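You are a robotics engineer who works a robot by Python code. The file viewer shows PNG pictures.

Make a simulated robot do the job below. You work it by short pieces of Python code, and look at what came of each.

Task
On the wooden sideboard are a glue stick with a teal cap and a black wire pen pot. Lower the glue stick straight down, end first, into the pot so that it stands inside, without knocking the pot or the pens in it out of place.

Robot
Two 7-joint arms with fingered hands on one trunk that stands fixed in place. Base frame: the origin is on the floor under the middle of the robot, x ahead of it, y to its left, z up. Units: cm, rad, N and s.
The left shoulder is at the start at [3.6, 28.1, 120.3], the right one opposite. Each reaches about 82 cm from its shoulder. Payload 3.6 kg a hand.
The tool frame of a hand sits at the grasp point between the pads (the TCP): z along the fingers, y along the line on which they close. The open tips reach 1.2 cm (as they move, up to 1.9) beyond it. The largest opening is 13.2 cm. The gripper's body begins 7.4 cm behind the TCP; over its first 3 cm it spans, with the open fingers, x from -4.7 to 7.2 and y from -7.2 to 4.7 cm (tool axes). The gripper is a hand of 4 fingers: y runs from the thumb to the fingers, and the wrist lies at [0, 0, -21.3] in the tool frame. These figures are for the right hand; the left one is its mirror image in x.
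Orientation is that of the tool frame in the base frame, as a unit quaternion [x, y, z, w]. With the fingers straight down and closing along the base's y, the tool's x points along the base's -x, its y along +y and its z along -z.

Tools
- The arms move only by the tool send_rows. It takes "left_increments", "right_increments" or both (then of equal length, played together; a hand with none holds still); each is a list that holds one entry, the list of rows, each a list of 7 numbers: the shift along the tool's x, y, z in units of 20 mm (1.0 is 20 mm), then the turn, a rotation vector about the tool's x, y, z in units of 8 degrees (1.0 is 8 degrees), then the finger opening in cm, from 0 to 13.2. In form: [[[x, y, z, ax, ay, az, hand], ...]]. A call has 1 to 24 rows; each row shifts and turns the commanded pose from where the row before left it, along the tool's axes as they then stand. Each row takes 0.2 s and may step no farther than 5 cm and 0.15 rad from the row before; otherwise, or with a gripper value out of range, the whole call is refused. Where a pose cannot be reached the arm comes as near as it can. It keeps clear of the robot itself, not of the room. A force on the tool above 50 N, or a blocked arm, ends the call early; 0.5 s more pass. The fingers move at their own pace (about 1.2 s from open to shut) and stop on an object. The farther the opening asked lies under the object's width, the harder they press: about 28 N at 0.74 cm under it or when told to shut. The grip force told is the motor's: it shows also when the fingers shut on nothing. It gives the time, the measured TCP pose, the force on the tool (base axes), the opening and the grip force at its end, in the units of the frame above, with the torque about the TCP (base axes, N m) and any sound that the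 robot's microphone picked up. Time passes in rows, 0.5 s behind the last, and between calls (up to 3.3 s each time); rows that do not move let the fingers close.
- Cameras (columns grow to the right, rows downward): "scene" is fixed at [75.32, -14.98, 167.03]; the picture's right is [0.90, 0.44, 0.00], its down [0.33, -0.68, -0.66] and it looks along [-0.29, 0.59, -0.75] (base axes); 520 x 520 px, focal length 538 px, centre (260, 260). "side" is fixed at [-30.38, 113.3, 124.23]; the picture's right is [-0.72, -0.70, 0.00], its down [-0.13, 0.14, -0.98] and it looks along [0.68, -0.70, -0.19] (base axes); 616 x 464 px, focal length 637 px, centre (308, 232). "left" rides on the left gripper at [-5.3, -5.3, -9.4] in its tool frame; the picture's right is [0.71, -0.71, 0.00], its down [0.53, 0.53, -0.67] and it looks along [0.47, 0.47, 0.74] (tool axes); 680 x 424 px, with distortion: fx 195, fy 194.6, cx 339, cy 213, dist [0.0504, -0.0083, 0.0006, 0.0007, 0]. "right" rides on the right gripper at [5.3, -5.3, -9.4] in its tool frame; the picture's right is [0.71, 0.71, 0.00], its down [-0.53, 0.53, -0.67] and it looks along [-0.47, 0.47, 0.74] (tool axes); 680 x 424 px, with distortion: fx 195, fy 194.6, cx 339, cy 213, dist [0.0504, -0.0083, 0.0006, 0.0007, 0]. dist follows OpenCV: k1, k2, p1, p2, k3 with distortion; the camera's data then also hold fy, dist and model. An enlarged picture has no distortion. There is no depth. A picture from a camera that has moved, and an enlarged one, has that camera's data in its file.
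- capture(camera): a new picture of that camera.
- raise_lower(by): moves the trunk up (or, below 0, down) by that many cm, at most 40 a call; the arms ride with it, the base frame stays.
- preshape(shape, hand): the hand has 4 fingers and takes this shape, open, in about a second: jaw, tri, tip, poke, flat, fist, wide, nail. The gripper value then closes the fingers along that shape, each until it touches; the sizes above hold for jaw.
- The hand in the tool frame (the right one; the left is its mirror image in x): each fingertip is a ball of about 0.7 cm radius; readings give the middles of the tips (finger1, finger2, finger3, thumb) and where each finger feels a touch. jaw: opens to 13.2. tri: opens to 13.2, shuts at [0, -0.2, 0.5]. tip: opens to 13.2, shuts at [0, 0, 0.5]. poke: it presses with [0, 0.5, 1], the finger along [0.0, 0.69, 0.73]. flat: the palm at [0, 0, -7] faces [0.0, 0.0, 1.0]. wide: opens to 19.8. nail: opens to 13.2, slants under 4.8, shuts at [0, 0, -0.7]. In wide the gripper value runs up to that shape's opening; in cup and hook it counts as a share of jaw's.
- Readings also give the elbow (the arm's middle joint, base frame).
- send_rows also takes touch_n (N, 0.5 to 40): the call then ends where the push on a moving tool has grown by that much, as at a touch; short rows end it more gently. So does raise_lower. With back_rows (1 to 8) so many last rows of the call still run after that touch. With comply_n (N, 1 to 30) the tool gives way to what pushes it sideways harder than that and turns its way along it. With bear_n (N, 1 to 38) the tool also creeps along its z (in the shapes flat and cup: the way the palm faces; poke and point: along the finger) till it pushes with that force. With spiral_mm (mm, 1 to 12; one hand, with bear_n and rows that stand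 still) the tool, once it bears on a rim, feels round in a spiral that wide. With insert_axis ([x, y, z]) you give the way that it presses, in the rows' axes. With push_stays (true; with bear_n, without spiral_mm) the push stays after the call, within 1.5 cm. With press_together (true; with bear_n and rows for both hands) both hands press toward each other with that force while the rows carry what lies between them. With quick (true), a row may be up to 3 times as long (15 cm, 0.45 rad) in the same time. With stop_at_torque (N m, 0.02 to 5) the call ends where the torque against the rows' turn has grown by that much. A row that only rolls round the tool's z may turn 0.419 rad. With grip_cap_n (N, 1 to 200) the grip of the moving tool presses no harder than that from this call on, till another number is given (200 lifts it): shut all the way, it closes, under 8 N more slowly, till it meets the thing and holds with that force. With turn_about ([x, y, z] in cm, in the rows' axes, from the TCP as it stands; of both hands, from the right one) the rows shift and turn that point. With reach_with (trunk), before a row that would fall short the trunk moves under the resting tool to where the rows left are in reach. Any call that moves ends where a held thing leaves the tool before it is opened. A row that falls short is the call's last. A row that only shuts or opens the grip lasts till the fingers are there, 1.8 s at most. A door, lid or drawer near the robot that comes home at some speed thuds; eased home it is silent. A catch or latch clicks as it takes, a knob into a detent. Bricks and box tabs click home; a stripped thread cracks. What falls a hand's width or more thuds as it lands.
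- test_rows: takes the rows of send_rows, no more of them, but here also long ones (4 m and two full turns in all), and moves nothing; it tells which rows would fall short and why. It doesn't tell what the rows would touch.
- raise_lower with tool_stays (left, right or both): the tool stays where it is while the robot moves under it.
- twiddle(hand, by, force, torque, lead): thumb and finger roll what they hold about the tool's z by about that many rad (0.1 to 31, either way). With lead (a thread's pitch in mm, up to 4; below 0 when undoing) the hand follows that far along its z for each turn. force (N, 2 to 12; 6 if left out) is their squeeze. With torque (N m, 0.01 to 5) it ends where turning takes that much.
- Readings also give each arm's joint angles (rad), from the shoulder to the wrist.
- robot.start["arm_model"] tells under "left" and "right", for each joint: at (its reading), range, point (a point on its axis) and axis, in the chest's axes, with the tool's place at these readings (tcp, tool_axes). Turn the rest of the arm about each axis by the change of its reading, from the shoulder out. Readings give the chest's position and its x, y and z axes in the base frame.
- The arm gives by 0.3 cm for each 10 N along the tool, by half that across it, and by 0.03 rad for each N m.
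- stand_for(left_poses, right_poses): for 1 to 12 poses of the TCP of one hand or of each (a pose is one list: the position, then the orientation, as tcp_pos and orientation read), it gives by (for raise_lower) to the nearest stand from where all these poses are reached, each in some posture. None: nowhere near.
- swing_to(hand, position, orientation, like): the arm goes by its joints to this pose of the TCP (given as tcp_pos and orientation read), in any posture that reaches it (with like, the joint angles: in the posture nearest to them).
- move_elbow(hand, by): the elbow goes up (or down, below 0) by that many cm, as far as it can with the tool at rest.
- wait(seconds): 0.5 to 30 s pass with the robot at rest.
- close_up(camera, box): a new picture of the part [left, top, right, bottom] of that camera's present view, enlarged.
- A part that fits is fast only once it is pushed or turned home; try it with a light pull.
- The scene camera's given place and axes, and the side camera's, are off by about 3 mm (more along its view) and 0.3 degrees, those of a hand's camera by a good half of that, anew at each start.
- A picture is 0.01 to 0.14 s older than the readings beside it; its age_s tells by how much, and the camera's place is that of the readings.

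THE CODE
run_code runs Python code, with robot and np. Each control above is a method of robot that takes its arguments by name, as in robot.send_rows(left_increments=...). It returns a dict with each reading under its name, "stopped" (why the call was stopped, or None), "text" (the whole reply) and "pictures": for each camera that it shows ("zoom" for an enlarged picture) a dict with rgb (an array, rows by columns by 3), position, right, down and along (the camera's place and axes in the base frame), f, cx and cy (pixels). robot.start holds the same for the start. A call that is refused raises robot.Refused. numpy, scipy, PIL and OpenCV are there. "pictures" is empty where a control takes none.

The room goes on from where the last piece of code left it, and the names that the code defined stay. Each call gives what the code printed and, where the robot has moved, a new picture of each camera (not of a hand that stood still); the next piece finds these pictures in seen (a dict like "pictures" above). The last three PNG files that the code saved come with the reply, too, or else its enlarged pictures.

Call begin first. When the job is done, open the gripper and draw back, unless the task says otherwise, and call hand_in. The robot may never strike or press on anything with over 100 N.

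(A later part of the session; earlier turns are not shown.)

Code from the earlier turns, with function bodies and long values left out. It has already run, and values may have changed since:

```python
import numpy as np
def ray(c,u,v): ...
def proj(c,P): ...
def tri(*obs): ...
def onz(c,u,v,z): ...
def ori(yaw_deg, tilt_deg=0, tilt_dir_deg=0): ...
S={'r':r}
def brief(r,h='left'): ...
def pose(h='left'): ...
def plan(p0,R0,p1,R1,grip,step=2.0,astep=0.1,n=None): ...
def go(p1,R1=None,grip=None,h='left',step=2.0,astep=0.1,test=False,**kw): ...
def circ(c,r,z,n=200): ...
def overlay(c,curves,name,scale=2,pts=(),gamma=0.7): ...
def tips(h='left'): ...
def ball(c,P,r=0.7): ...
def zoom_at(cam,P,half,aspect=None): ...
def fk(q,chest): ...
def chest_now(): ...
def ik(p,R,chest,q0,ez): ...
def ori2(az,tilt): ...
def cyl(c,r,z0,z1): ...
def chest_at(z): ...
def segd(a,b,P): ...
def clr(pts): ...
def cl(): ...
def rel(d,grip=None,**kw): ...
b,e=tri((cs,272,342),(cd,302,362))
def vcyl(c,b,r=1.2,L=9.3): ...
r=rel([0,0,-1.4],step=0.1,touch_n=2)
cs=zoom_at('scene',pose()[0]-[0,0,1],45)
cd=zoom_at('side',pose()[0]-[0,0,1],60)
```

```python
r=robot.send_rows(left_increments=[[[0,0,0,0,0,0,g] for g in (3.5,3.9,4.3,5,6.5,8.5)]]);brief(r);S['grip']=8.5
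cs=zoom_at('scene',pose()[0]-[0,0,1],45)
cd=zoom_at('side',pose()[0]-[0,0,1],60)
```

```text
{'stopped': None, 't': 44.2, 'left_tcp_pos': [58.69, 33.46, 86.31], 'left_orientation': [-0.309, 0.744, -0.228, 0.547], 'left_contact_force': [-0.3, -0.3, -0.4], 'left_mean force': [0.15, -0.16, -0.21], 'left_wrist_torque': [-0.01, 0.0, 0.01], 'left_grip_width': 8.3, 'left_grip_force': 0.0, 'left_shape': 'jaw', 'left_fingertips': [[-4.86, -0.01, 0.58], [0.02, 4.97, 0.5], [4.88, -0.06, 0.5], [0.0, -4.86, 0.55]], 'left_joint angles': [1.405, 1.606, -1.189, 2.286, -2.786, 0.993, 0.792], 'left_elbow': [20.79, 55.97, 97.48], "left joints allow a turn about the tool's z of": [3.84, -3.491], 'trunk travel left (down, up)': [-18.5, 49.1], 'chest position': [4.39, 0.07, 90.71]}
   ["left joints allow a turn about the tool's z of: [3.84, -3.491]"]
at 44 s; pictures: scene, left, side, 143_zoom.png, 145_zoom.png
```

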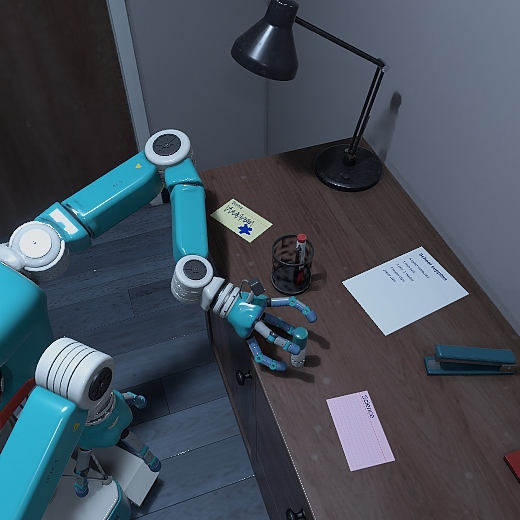

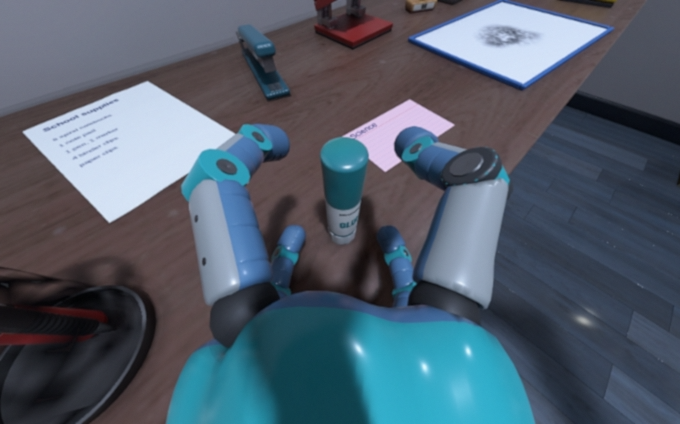

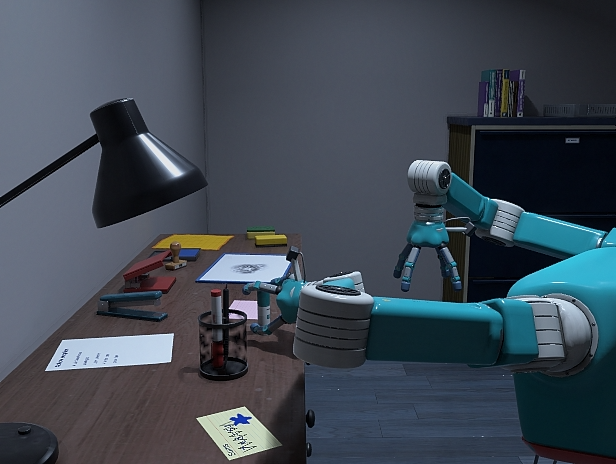

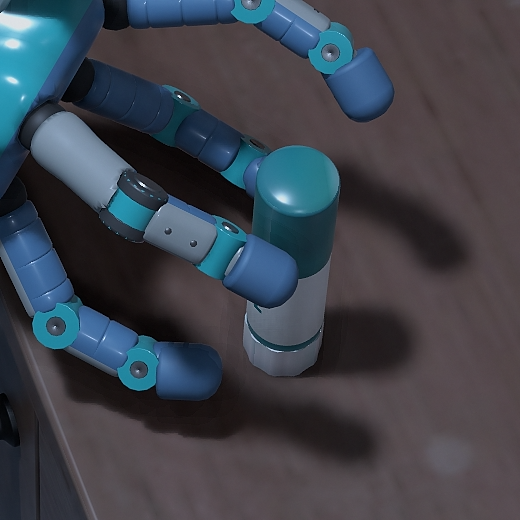

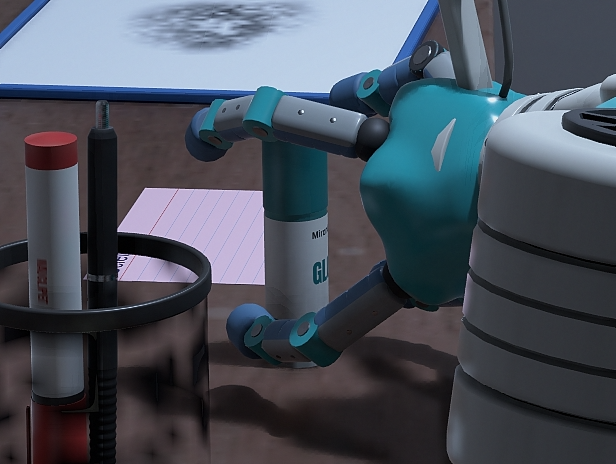

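```python
r=rel([-1.5,0,15],step=1.5)
r=go([58,33.5,103],ori2(0,50))
r=robot.raise_lower(by=17,tool_stays='left');brief(r)
go([57,33.5,102],ori(0),test=True)
```

```text
{'stopped': None, 't': 46.9, 'left_tcp_pos': [57.14, 33.55, 101.21], 'left_orientation': [-0.309, 0.744, -0.227, 0.547], 'left_contact_force': [0.1, 0.5, 0.0], 'left_wrist_torque': [-0.02, 0.02, -0.02], 'left_grip_width': 8.34, 'left_grip_force': 0.1, 'left_shape': 'jaw', 'left_fingertips': [[-4.86, -0.01, 0.58], [0.02, 4.97, 0.5], [4.88, -0.06, 0.5], [0.0, -4.86, 0.55]], 'left_joint angles': [1.74, 1.681, -1.051, 2.197, -2.227, 1.073, 0.428], 'left_elbow': [19.21, 55.48, 102.27], "left joints allow a turn about the tool's z of": [3.491, -2.618], 'trunk travel left (down, up)': [-18.5, 49.1], 'chest position': [4.39, 0.09, 90.73]}
   ["left joints allow a turn about the tool's z of: [3.491, -2.618]"]
{'stopped': None, 't': 48.1, 'left_tcp_pos': [58.05, 33.49, 103.03], 'left_orientation': [-0.347, 0.837, -0.163, 0.39], 'left_contact_force': [-0.2, 0.5, 0.1], 'left_wrist_torque': [0.01, 0.02, 0.04], 'left_grip_width': 8.34, 'left_grip_force': 0.0, 'left_shape': 'jaw', 'left_fingertips': [[-4.86, -0.01, 0.58], [0.02, 4.97, 0.5], [4.88, -0.06, 0.5], [0.0, -4.86, 0.55]], 'left_joint angles': [1.925, 1.489, -1.03, 1.824, -1.74, 1.403, 0.044], 'left_elbow': [23.76, 52.65, 103.89], "left joints allow a turn about the tool's z of": [2.967, -2.967], 'trunk travel left (down, up)': [-18.5, 49.1], 'chest position': [4.38, 0.09, 90.73]}
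   ["left joints allow a turn about the tool's z of: [2.967, -2.967]"]
{'stopped': None, 't': 51.3, 'left_tcp_pos': [57.99, 33.41, 102.81], 'left_orientation': [-0.347, 0.837, -0.162, 0.39], 'left_contact_force': [-1.1, -0.1, 0.8], 'left_wrist_torque': [-0.01, -0.01, -0.04], 'left_grip_width': 8.34, 'left_grip_force': 0.1, 'left_shape': 'jaw', 'left_fingertips': [[-4.86, -0.01, 0.58], [0.02, 4.97, 0.5], [4.88, -0.06, 0.5], [0.0, -4.86, 0.55]], 'left_joint angles': [1.506, 1.452, -1.248, 2.002, -2.086, 1.049, 0.314], 'left_elbow': [21.29, 54.04, 116.66], 'trunk travel left (down, up)': [-35.5, 32.1], 'chest position': [1.44, -0.08, 107.75]}
every row is in reach
left fingertips at the last pose, as now bent (base frame): [[61.9, 33.5, 101.7], [57.0, 38.4, 101.7], [52.1, 33.5, 101.7], [57.0, 28.6, 101.7]]
at 51 s; pictures: scene, right, left, side
```

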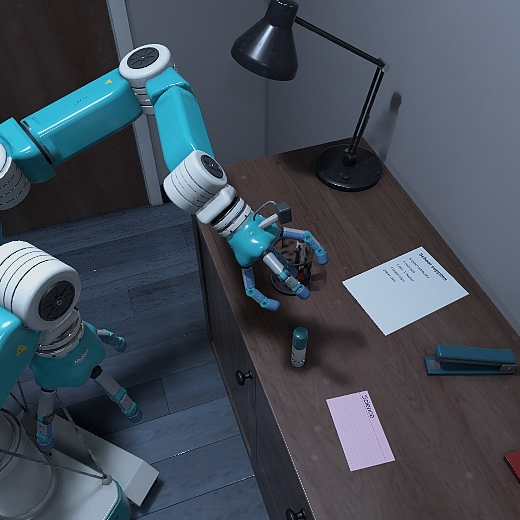

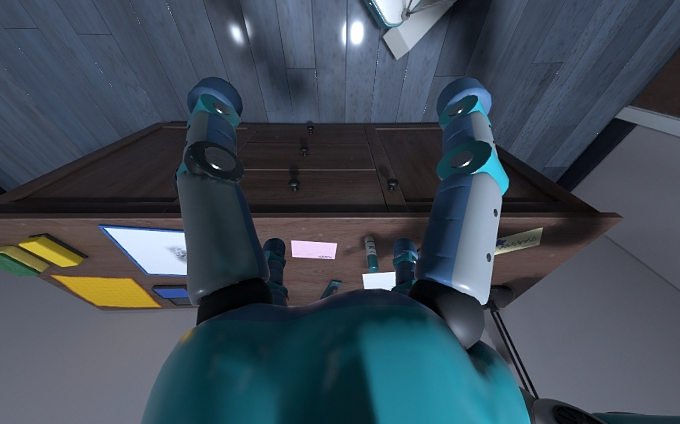

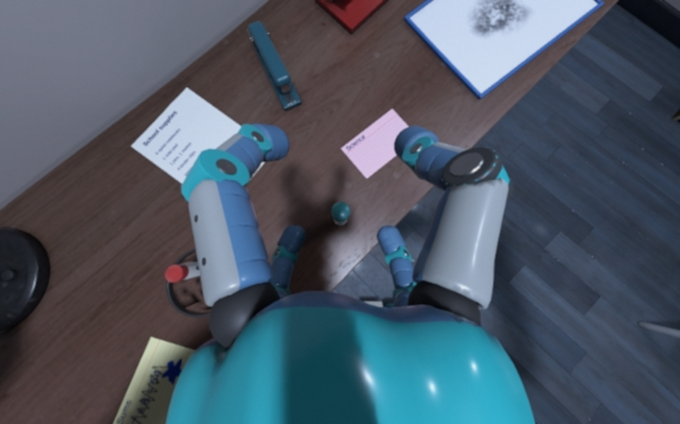

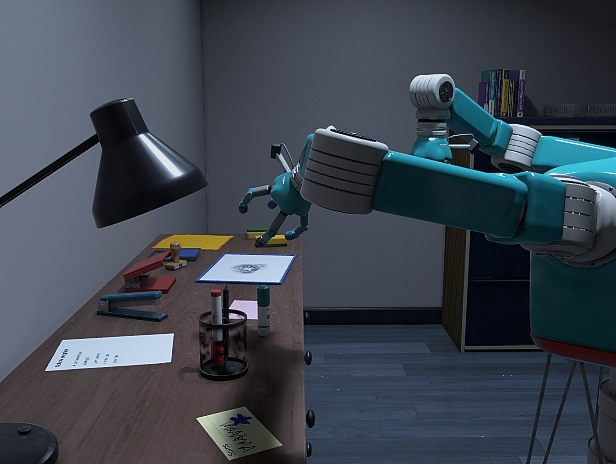

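```python
r=go([58,33.5,101],ori(0))
r=go([59.3,33.4,97],ori(-35))
r=robot.preshape(shape='tip',hand='left');S['r']=r
r=rel([0,0,0],grip=2.4)
cd=zoom_at('side',pose()[0]+[0,0,-1.5],70)
cs=zoom_at('scene',pose()[0]+[0,0,-4],55)
T=tips();print(T)
overlay(cd,[ball(cd,t) for t in T],'o3.png');overlay(cs,[ball(cs,t) for t in T],'o1.png')
```

```text
{'stopped': None, 't': 54.0, 'left_tcp_pos': [58.0, 33.35, 101.22], 'left_orientation': [0.002, 1.0, -0.001, 0.001], 'left_contact_force': [-0.3, 0.2, 0.2], 'left_wrist_torque': [0.02, 0.0, -0.03], 'left_grip_width': 8.34, 'left_grip_force': 0.0, 'left_shape': 'jaw', 'left_fingertips': [[-4.86, -0.01, 0.58], [0.02, 4.97, 0.5], [4.88, -0.06, 0.5], [0.0, -4.86, 0.55]], 'left_joint angles': [1.703, 1.005, -1.325, 1.094, -1.379, 1.726, -1.11], 'left_elbow': [30.94, 43.7, 117.82], "left joints allow a turn about the tool's z of": [1.745, -4.189], 'trunk travel left (down, up)': [-35.5, 32.1], 'chest position': [1.48, -0.1, 107.76]}
   ["left joints allow a turn about the tool's z of: [1.745, -4.189]"]
{'stopped': None, 't': 55.7, 'left_tcp_pos': [59.4, 33.72, 96.9], 'left_orientation': [0.298, 0.955, -0.001, -0.002], 'left_contact_force': [-0.5, -1.3, -0.6], 'left_wrist_torque': [0.01, -0.01, 0.02], 'left_grip_width': 8.34, 'left_grip_force': 0.1, 'left_shape': 'jaw', 'left_fingertips': [[-4.86, -0.01, 0.58], [0.02, 4.97, 0.5], [4.88, -0.06, 0.5], [0.0, -4.86, 0.55]], 'left_joint angles': [1.627, 0.956, -1.312, 1.044, -1.426, 1.672, -1.742], 'left_elbow': [32.08, 43.09, 115.28], "left joints allow a turn about the tool's z of": [1.222, -4.712], 'trunk travel left (down, up)': [-35.5, 32.1], 'chest position': [1.46, -0.08, 107.76]}
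   ["left joints allow a turn about the tool's z of: [1.222, -4.712]"]
{'stopped': None, 't': 59.5, 'left_tcp_pos': [59.38, 33.72, 96.93], 'left_orientation': [0.298, 0.955, 0.0, -0.001], 'left_contact_force': [0.0, 0.4, -1.1], 'left_mean force': [-0.05, 0.1, 0.1], 'left_wrist_torque': [0.01, -0.02, -0.02], 'left_grip_width': 2.31, 'left_grip_force': 0.0, 'left_shape': 'tip', 'left_fingertips': [[-9.49, -0.07, -0.85], [0.02, 1.61, 0.46], [9.18, 0.04, -0.61], [0.0, -1.81, 0.49]], 'left_joint angles': [1.627, 0.956, -1.312, 1.044, -1.426, 1.672, -1.74], 'left_elbow': [32.08, 43.09, 115.28], "left joints allow a turn about the tool's z of": [1.222, -4.712], 'trunk travel left (down, up)': [-35.5, 32.1], 'chest position': [1.46, -0.09, 107.76]}
   ["left joints allow a turn about the tool's z of: [1.222, -4.712]"]
[[67.15 28.26 97.76]
 [60.28 35.06 96.47]
 [51.85 38.97 97.56]
 [58.35 32.23 96.44]]
at 60 s; pictures: scene, left, side, o3.png, o1.png
```

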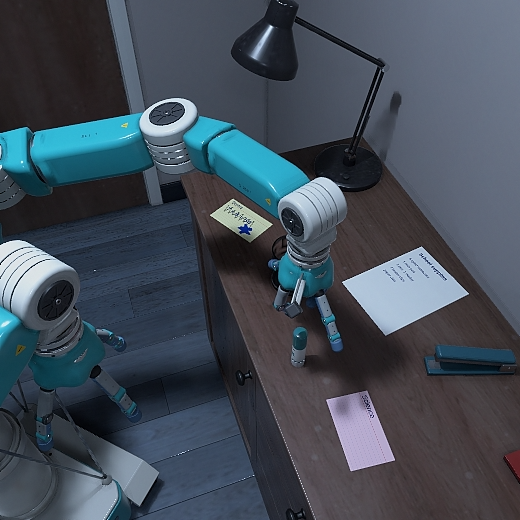

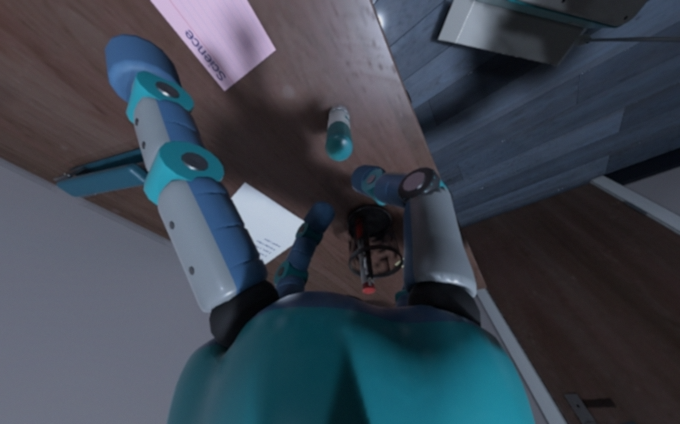

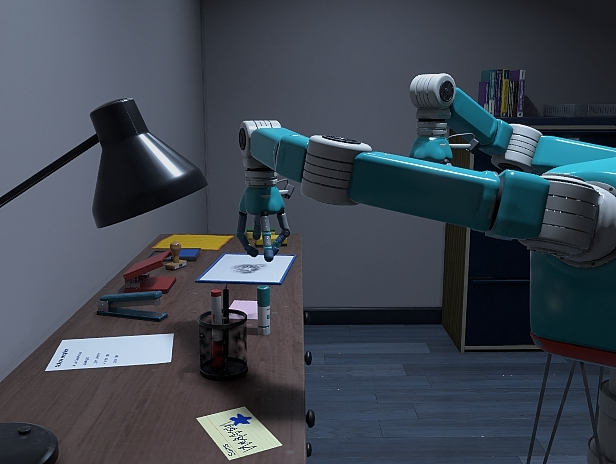

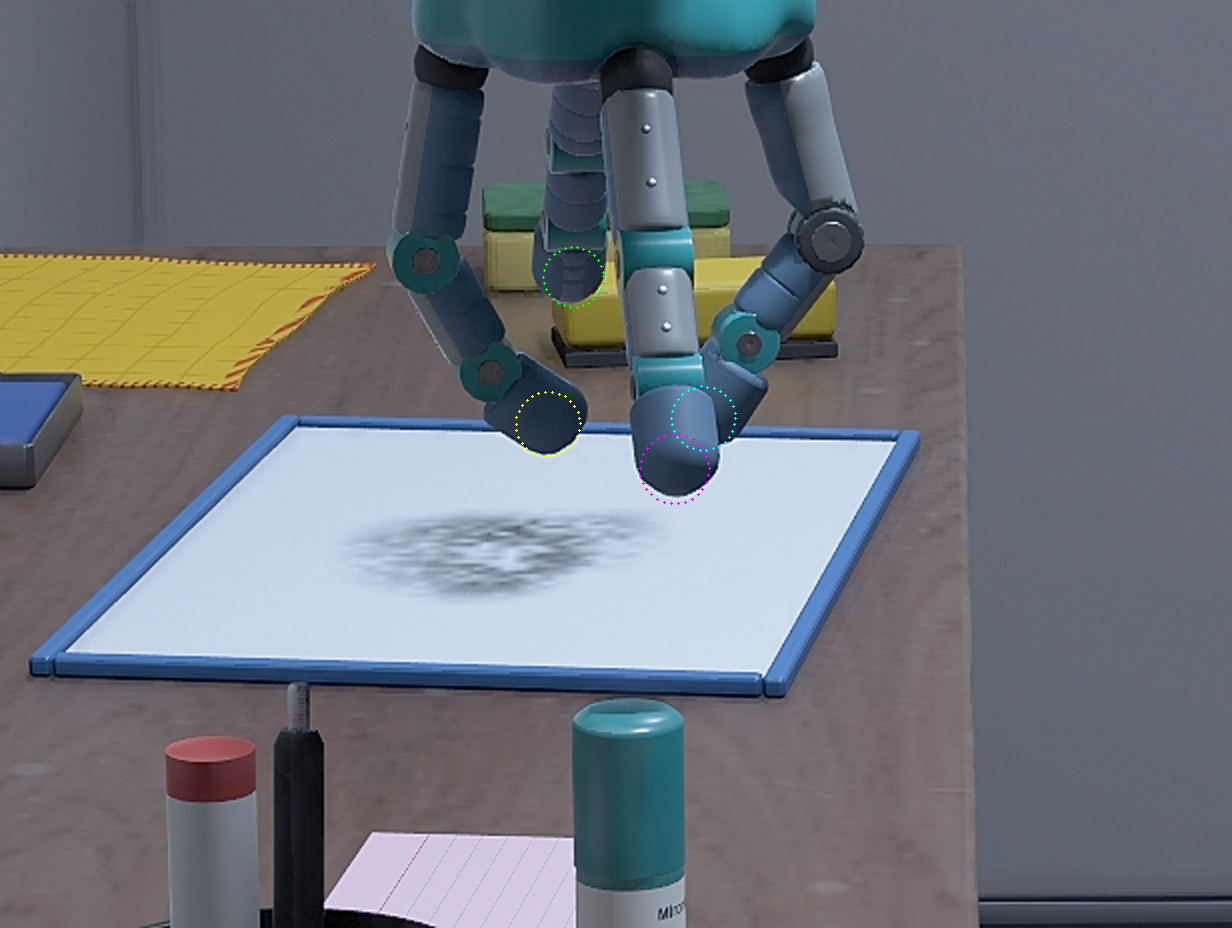

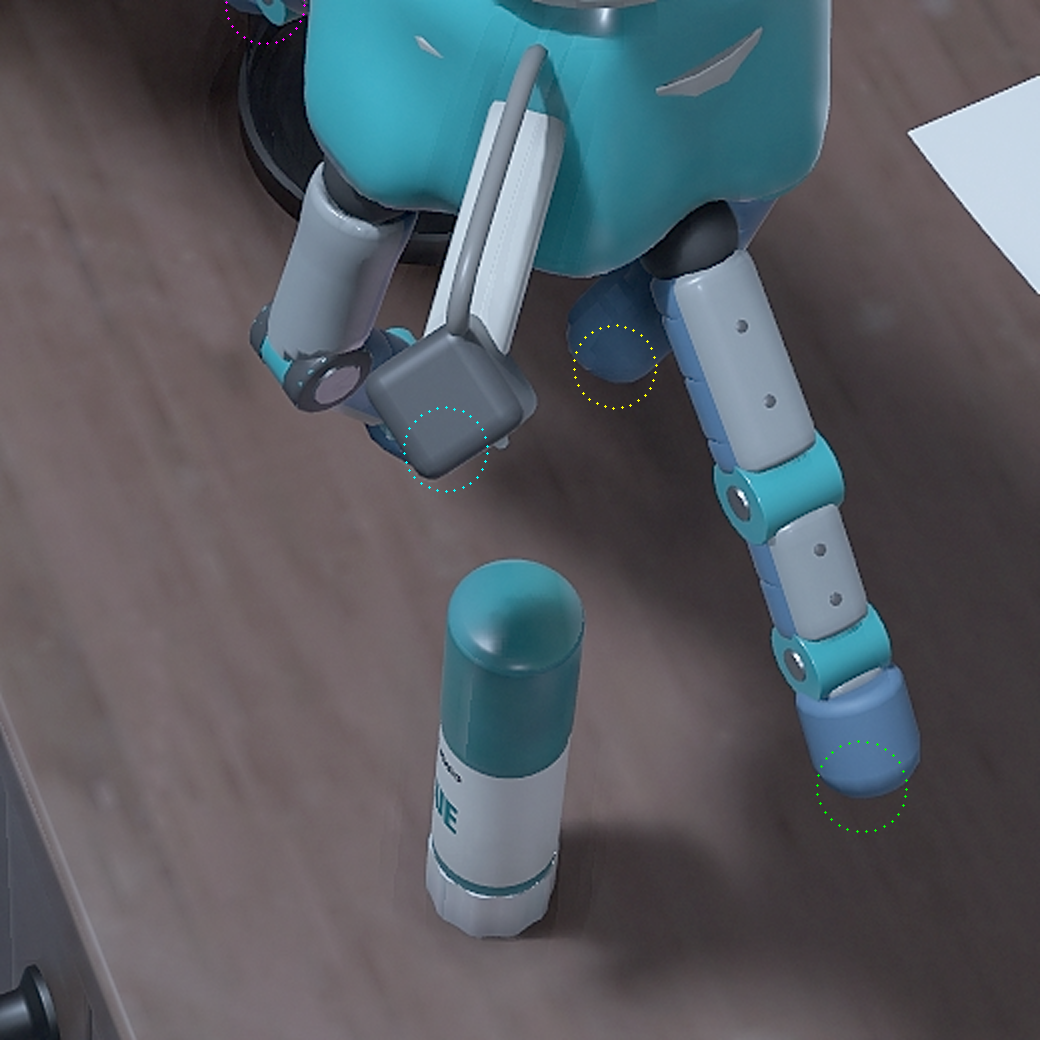

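```python
def fix(c,kind):
    c=dict(c)
    if kind=='scene': c['position']=c['position']+0.47*c['down']+0.03*c['right']
    if kind=='left': c['position']=c['position']-0.15*c['right']
    return c
print('top',tri((fix(cs,'scene'),515/2,612/2),(cd,628/2,712/2)))
cE=robot.close_up(camera='left',box=[290,95,390,175])['pictures']['zoom']
g=tri((fix(cs,'scene'),515/2,612/2),(cd,628/2,712/2))[0]
overlay(fix(cE,'left'),vcyl(cE,np.array([g[0],g[1],80.35]),L=9.25),'oA.png')
r=go([g[0],g[1],92.5],ori(-20),grip=4.4,step=1.0)
T=tips();print(T)
cd=zoom_at('side',[g[0],g[1],90],52)
cs=fix(zoom_at('scene',[g[0],g[1],88],44),'scene')
cE=fix(robot.close_up(camera='left',box=[260,110,420,250])['pictures']['zoom'],'left')
b=np.array([g[0],g[1],80.35])
for c,n in ((cd,'o3.png'),(cs,'o1.png'),(cE,'oA.png')): overlay(c,vcyl(c,b,L=9.25)+[ball(c,T[1]),ball(c,T[3])],n)
```

```text
top (array([59.56, 33.47, 89.76]), [0.01, 0.01])
{'stopped': None, 't': 60.9, 'left_tcp_pos': [59.49, 33.31, 92.52], 'left_orientation': [0.173, 0.985, 0.001, -0.002], 'left_contact_force': [-0.1, 0.7, -0.7], 'left_wrist_torque': [0.05, -0.04, 0.02], 'left_grip_width': 4.31, 'left_grip_force': 0.2, 'left_shape': 'tip', 'left_fingertips': [[-9.56, 0.0, -0.9], [-0.05, 2.88, 0.54], [9.35, -0.06, -0.55], [-0.05, -2.8, 0.49]], 'left_joint angles': [1.559, 0.946, -1.332, 1.08, -1.445, 1.59, -1.463], 'left_elbow': [32.23, 43.46, 113.31], "left joints allow a turn about the tool's z of": [1.396, -4.538], 'trunk travel left (down, up)': [-35.5, 32.1], 'chest position': [1.47, -0.08, 107.76]}
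   ["left joints allow a turn about the tool's z of: [1.396, -4.538]"]
[[68.48 30.05 93.38]
 [60.52 36.   91.98]
 [50.68 36.44 93.11]
 [58.58 30.66 92.03]]
at 61 s; pictures: scene, left, side, o3.png, o1.png, oA.png
```

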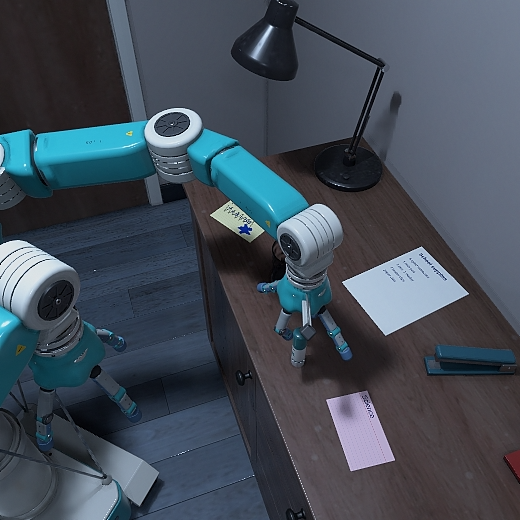

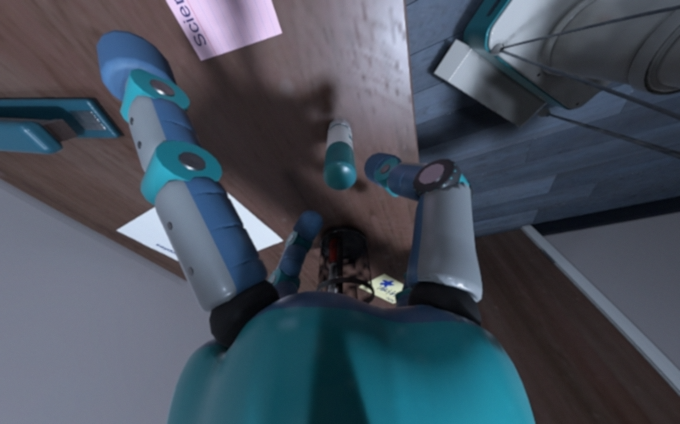

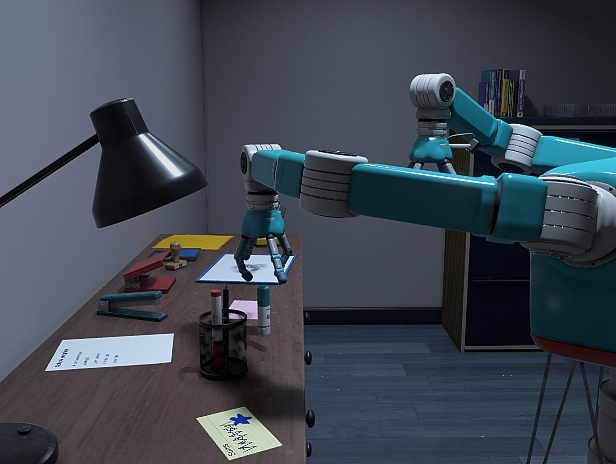

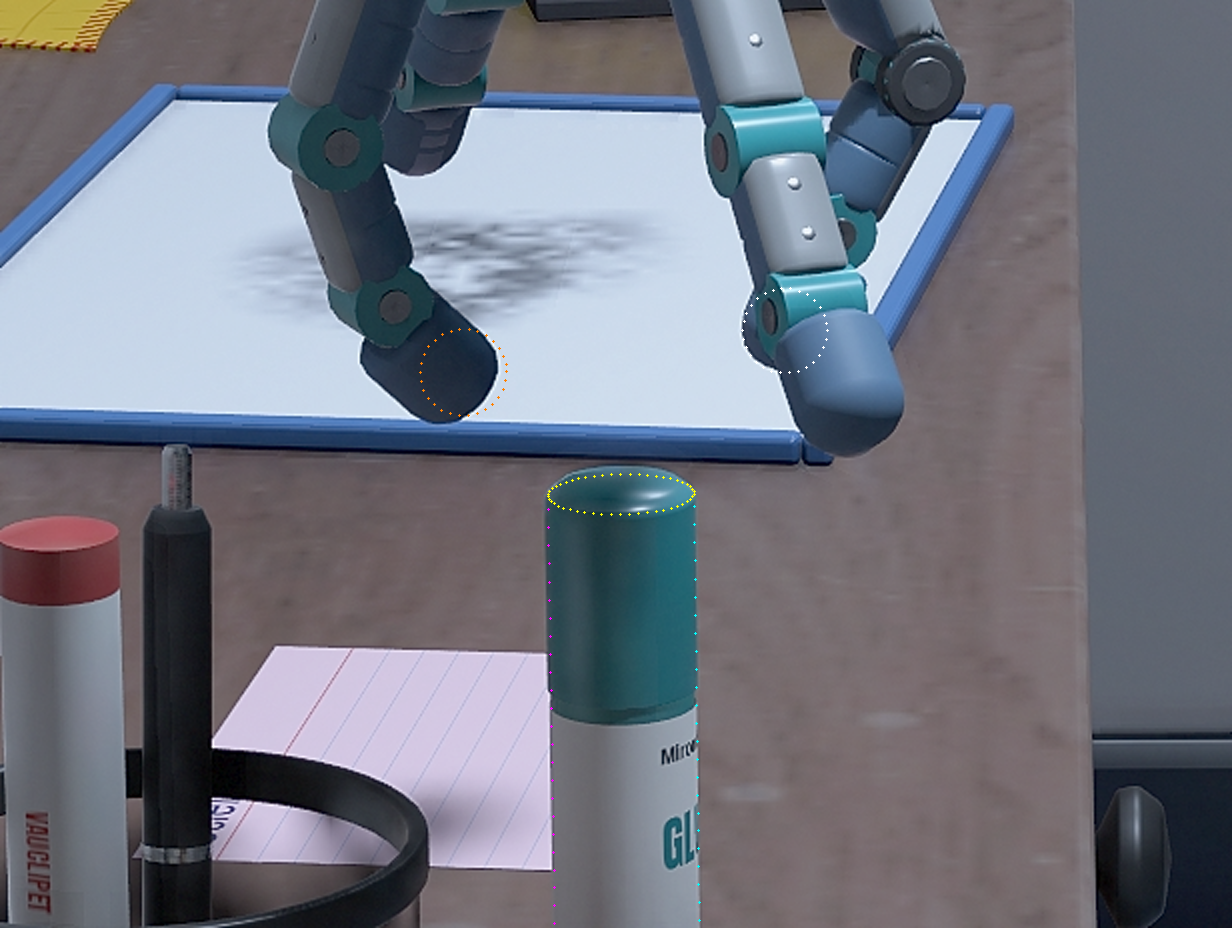

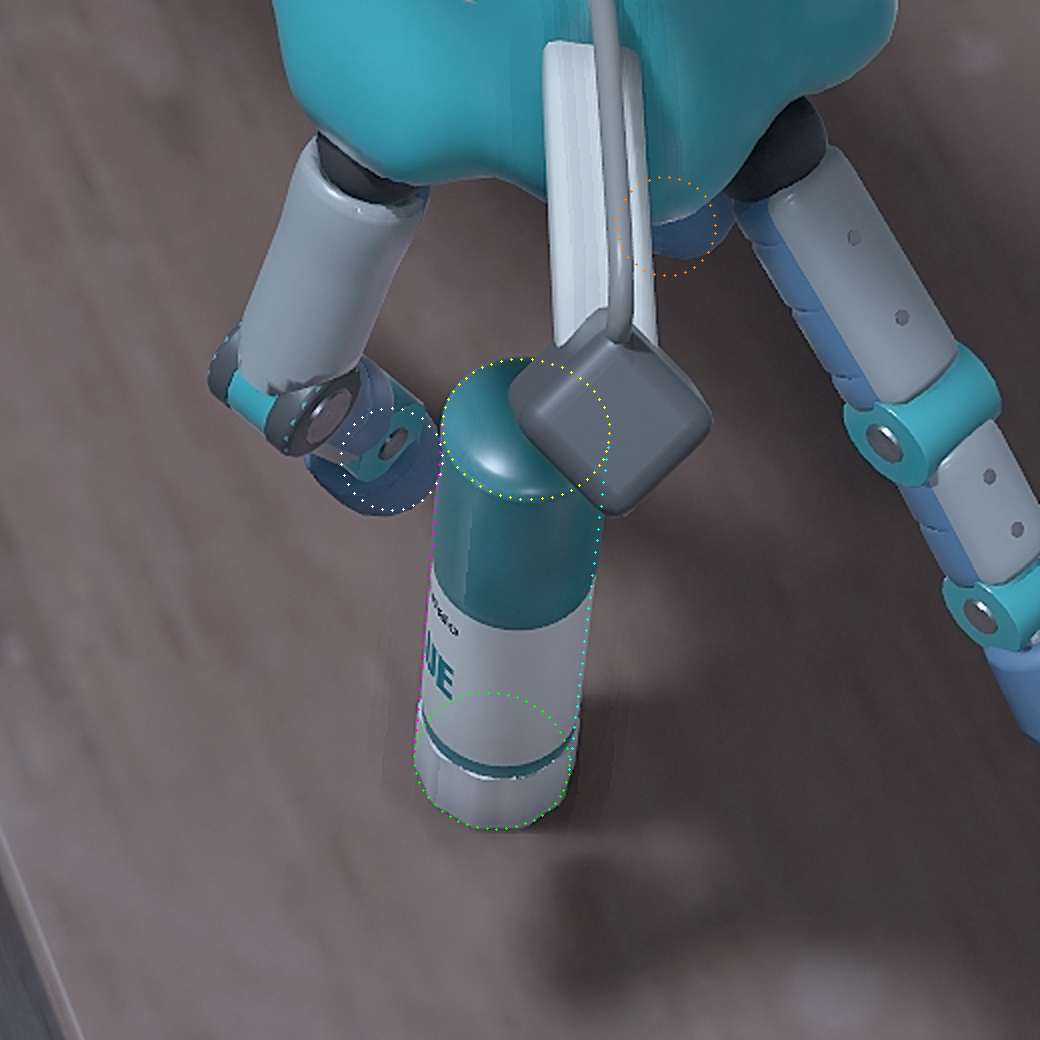

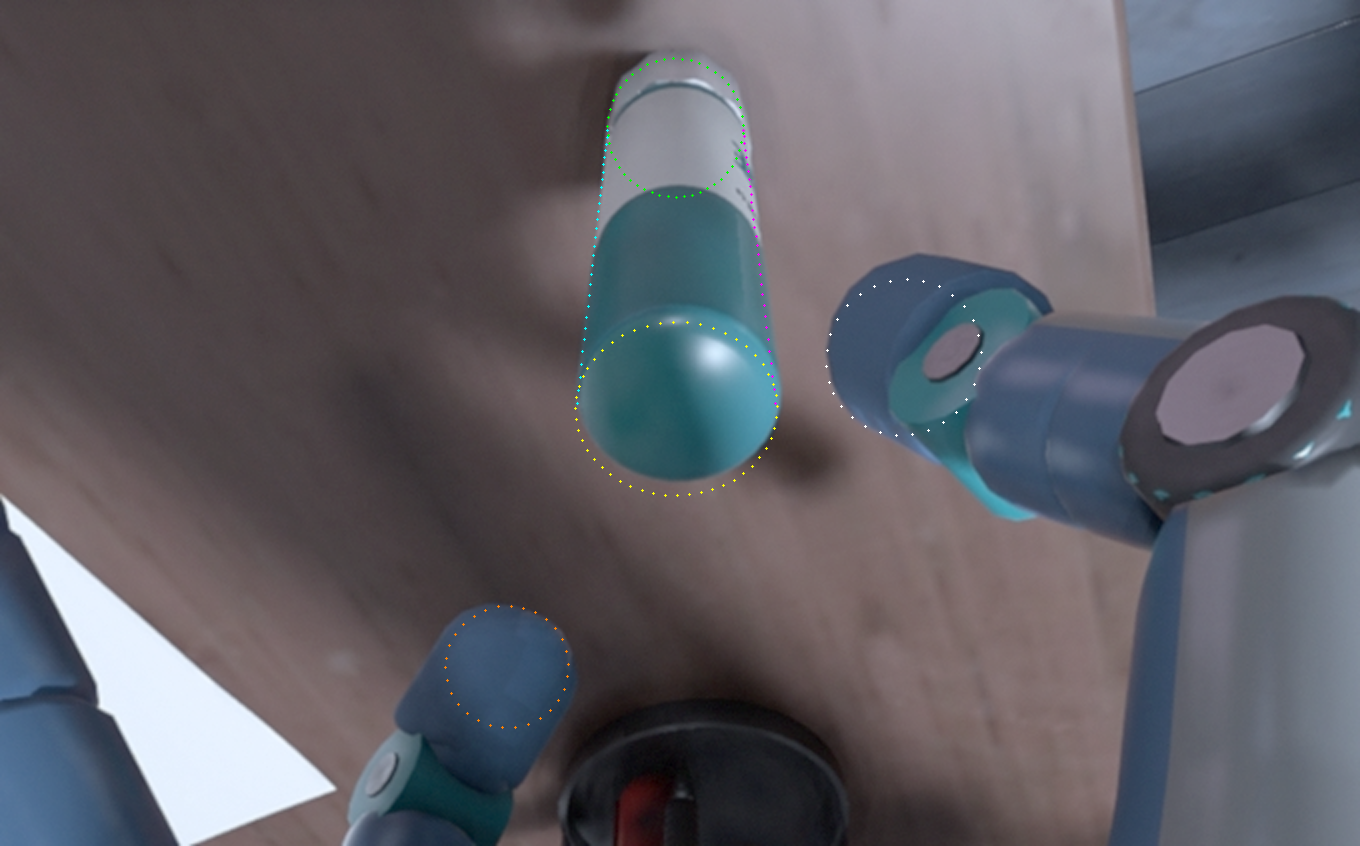

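```python
r=go([59.58,33.42,91.5],ori(0),grip=4.0,step=0.6)
r=go([59.58,33.42,89.72],ori(0),grip=4.0,step=0.4)
def look(b,L=9.25,side=52,scene=44,zc=None,extra=()):
    global cd,cs,cE
    T=tips();print(T)
    zc=b[2]+L if zc is None else zc
    cd=zoom_at('side',[b[0],b[1],zc],side)
    cs=fix(zoom_at('scene',[b[0],b[1],zc-2],scene),'scene')
    cE=fix(robot.close_up(camera='left',box=[260,120,420,260])['pictures']['zoom'],'left')
    for c,n in ((cd,'o3.png'),(cs,'o1.png'),(cE,'oA.png')): overlay(c,vcyl(c,np.array(b),L=L)+[ball(c,T[1]),ball(c,T[3])]+list(extra),n)
look([59.58,33.42,80.35])
```

```text
{'stopped': None, 't': 62.2, 'left_tcp_pos': [59.63, 33.38, 91.49], 'left_orientation': [0.0, 1.0, 0.0, -0.001], 'left_contact_force': [-0.7, -0.4, 0.1], 'left_wrist_torque': [0.02, -0.03, 0.04], 'left_grip_width': 4.12, 'left_grip_force': 0.0, 'left_shape': 'tip', 'left_fingertips': [[-9.43, 0.07, -0.75], [-0.04, 2.73, 0.47], [9.16, 0.01, -0.55], [-0.01, -2.76, 0.53]], 'left_joint angles': [1.538, 0.937, -1.356, 1.073, -1.44, 1.548, -1.122], 'left_elbow': [32.15, 43.23, 113.21], "left joints allow a turn about the tool's z of": [1.745, -4.189], 'trunk travel left (down, up)': [-35.5, 32.1], 'chest position': [1.33, -0.07, 108.3]}
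   ["left joints allow a turn about the tool's z of: [1.745, -4.189]"]
{'stopped': None, 't': 63.5, 'left_tcp_pos': [59.5, 33.51, 89.8], 'left_orientation': [0.002, 1.0, 0.0, 0.0], 'left_contact_force': [0.0, -0.3, -1.2], 'left_wrist_torque': [-0.02, -0.02, 0.0], 'left_grip_width': 4.12, 'left_grip_force': 0.0, 'left_shape': 'tip', 'left_fingertips': [[-9.43, 0.07, -0.75], [-0.04, 2.73, 0.47], [9.16, 0.01, -0.55], [-0.01, -2.76, 0.53]], 'left_joint angles': [1.51, 0.937, -1.36, 1.087, -1.45, 1.518, -1.119], 'left_elbow': [32.0, 43.63, 112.65], "left joints allow a turn about the tool's z of": [1.745, -4.189], 'trunk travel left (down, up)': [-36.1, 31.5], 'chest position': [1.31, -0.07, 108.3]}
   ["left joints allow a turn about the tool's z of: [1.745, -4.189]"]
[[68.93 33.54 90.55]
 [59.55 36.24 89.33]
 [50.34 33.56 90.35]
 [59.5  30.75 89.27]]
at 64 s; pictures: scene, left, side, o3.png, o1.png, oA.png
```

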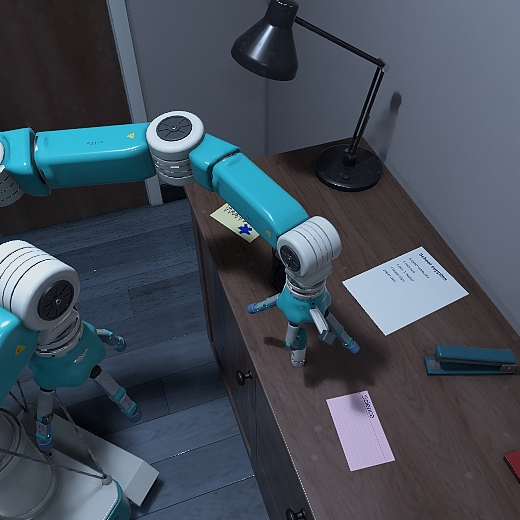

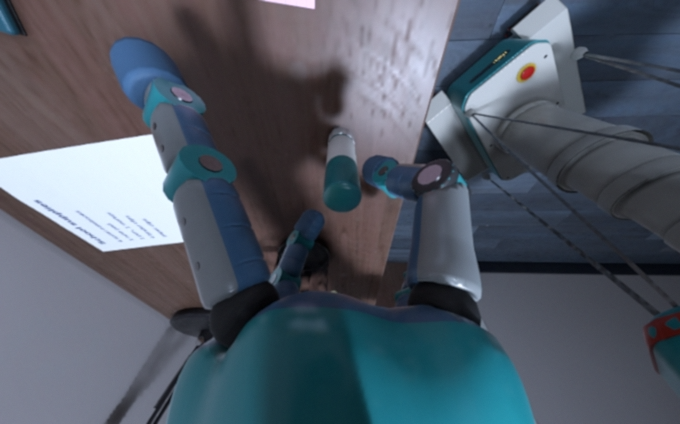

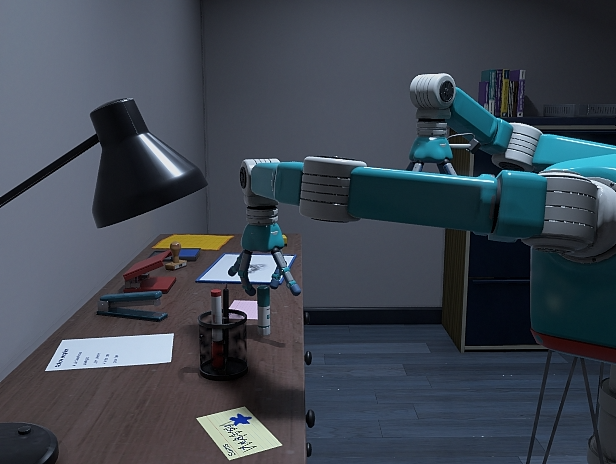

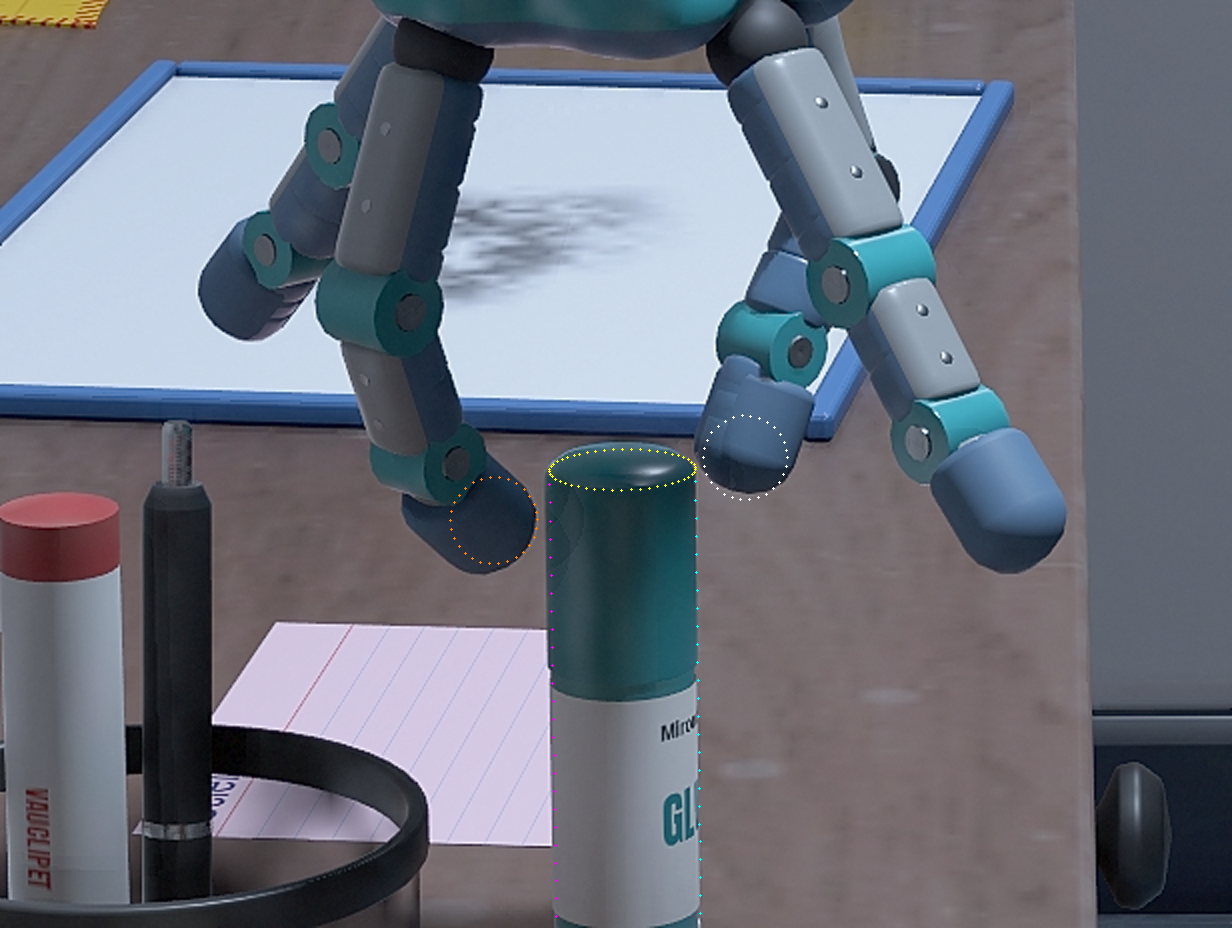

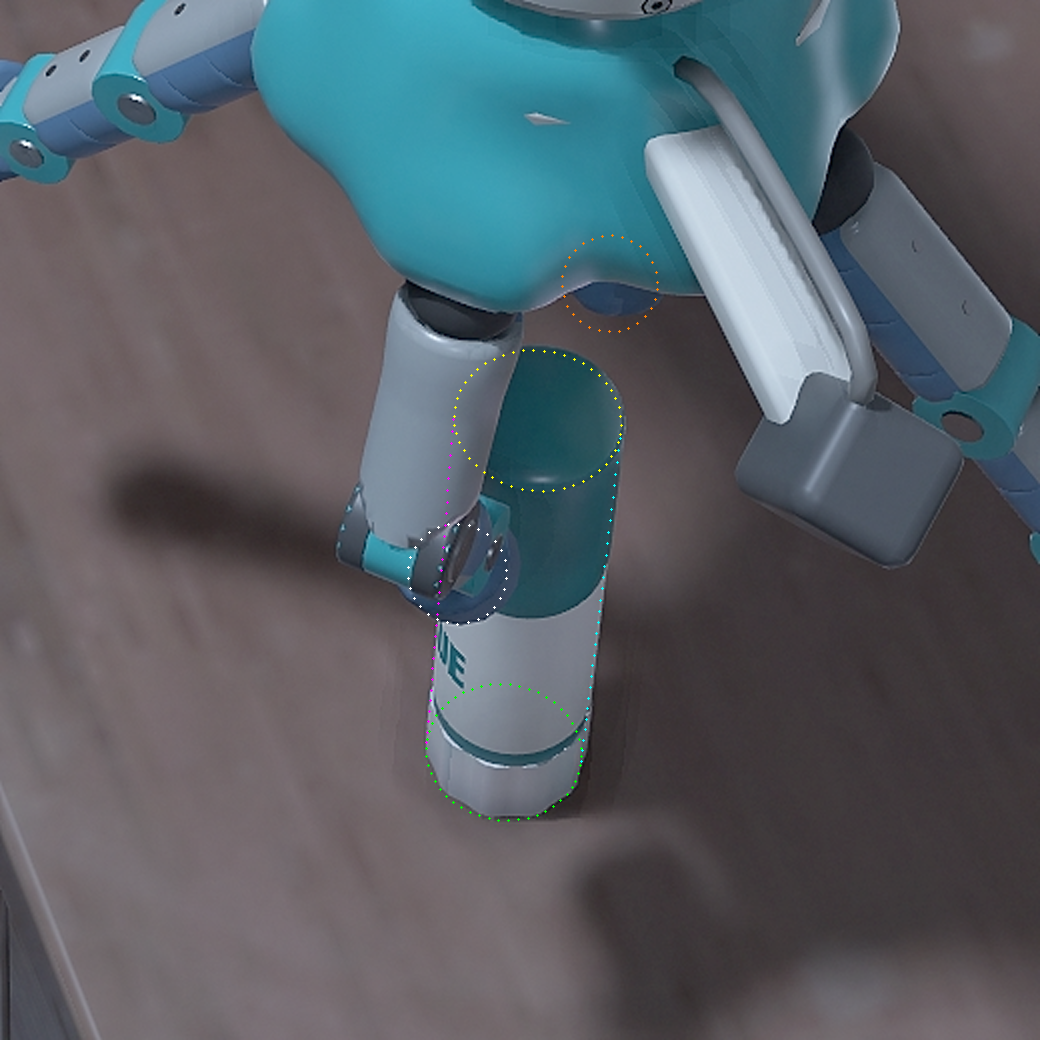

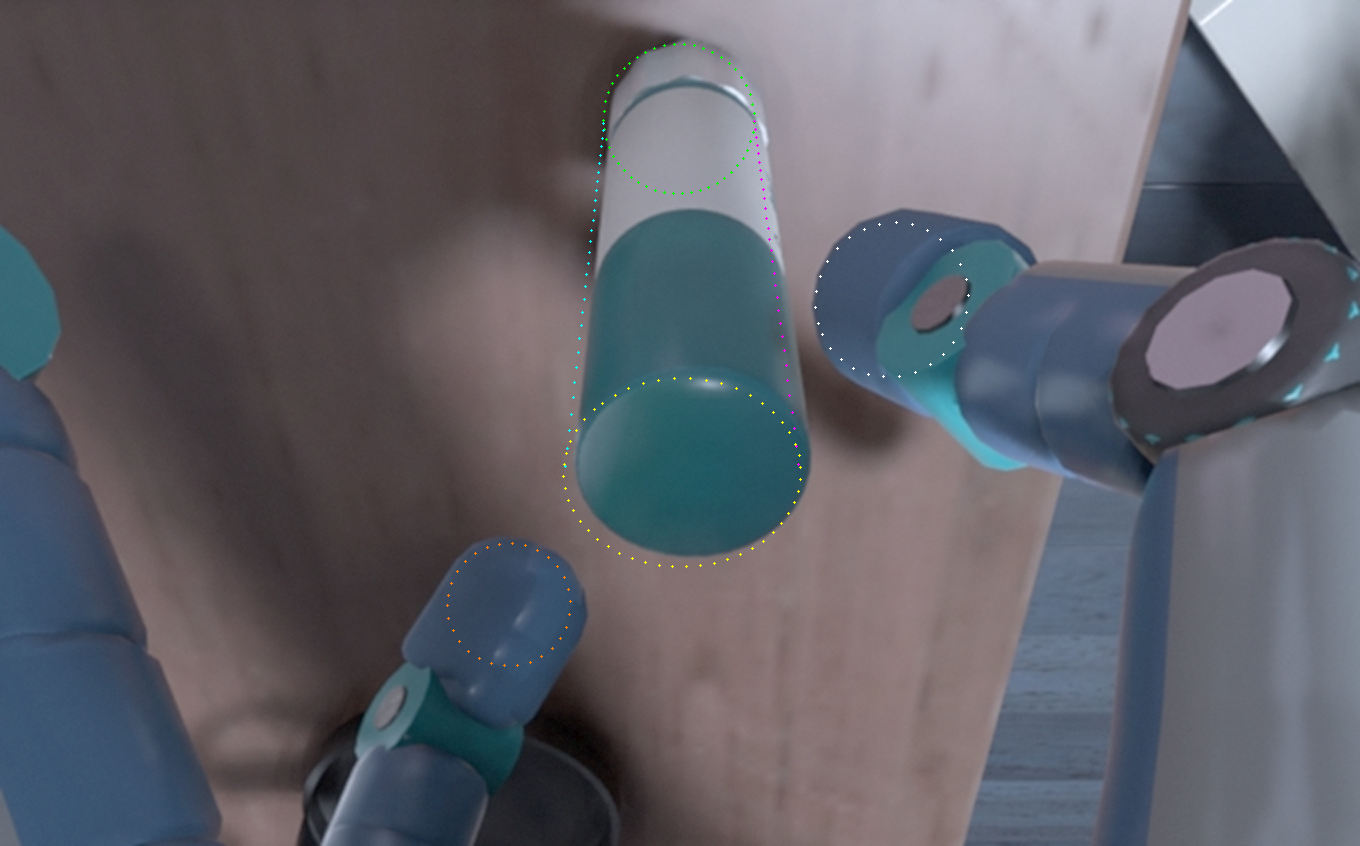

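```python
r=rel([0.04,-0.07,-0.15],grip=4.0)
r=robot.send_rows(left_increments=[[[0,0,0,0,0,0,g] for g in (3.4,2.9,2.5,2.1,1.7,1.7,1.7)]],grip_cap_n=4);brief(r);S['grip']=1.7
look([59.58,33.42,80.35])
```

```text
{'stopped': None, 't': 64.0, 'left_tcp_pos': [59.65, 33.45, 89.63], 'left_orientation': [0.001, 1.0, 0.0, 0.0], 'left_contact_force': [-0.2, -0.3, 0.0], 'left_wrist_torque': [-0.03, 0.01, 0.02], 'left_grip_width': 4.12, 'left_grip_force': 0.2, 'left_shape': 'tip', 'left_fingertips': [[-9.43, 0.07, -0.75], [-0.04, 2.73, 0.47], [9.16, 0.01, -0.55], [-0.01, -2.76, 0.53]], 'left_joint angles': [1.508, 0.93, -1.361, 1.079, -1.452, 1.517, -1.121], 'left_elbow': [32.17, 43.33, 112.47], "left joints allow a turn about the tool's z of": [1.745, -4.189], 'trunk travel left (down, up)': [-36.1, 31.5], 'chest position': [1.32, -0.08, 108.3]}
   ["left joints allow a turn about the tool's z of: [1.745, -4.189]"]
{'stopped': None, 't': 67.2, 'left_tcp_pos': [59.63, 33.45, 89.63], 'left_orientation': [0.002, 1.0, 0.0, 0.0], 'left_contact_force': [-0.7, -0.2, -1.4], 'left_mean force': [0.02, -0.05, 0.04], 'left_wrist_torque': [-0.01, 0.0, 0.02], 'left_grip_width': 2.66, 'left_grip_force': 4.4, 'left_shape': 'tip', 'left_fingertips': [[-8.71, -0.07, -0.12], [0.03, 1.66, 0.45], [8.86, -0.01, -0.25], [-0.08, -1.74, 0.38]], 'left_touch': [None, [0.04, 1.19, 0.4], None, [-0.04, -1.36, 0.45]], 'left_joint angles': [1.508, 0.93, -1.36, 1.079, -1.452, 1.515, -1.121], 'left_elbow': [32.17, 43.33, 112.47], "left joints allow a turn about the tool's z of": [1.745, -4.189], 'trunk travel left (down, up)': [-36.1, 31.5], 'chest position': [1.31, -0.07, 108.31]}
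   ["left joints allow a turn about the tool's z of: [1.745, -4.189]"]
[[68.34 33.35 89.75]
 [59.61 35.11 89.18]
 [50.77 33.48 89.88]
 [59.7  31.71 89.25]]
at 67 s; pictures: scene, left, side, o3.png, o1.png, oA.png
```

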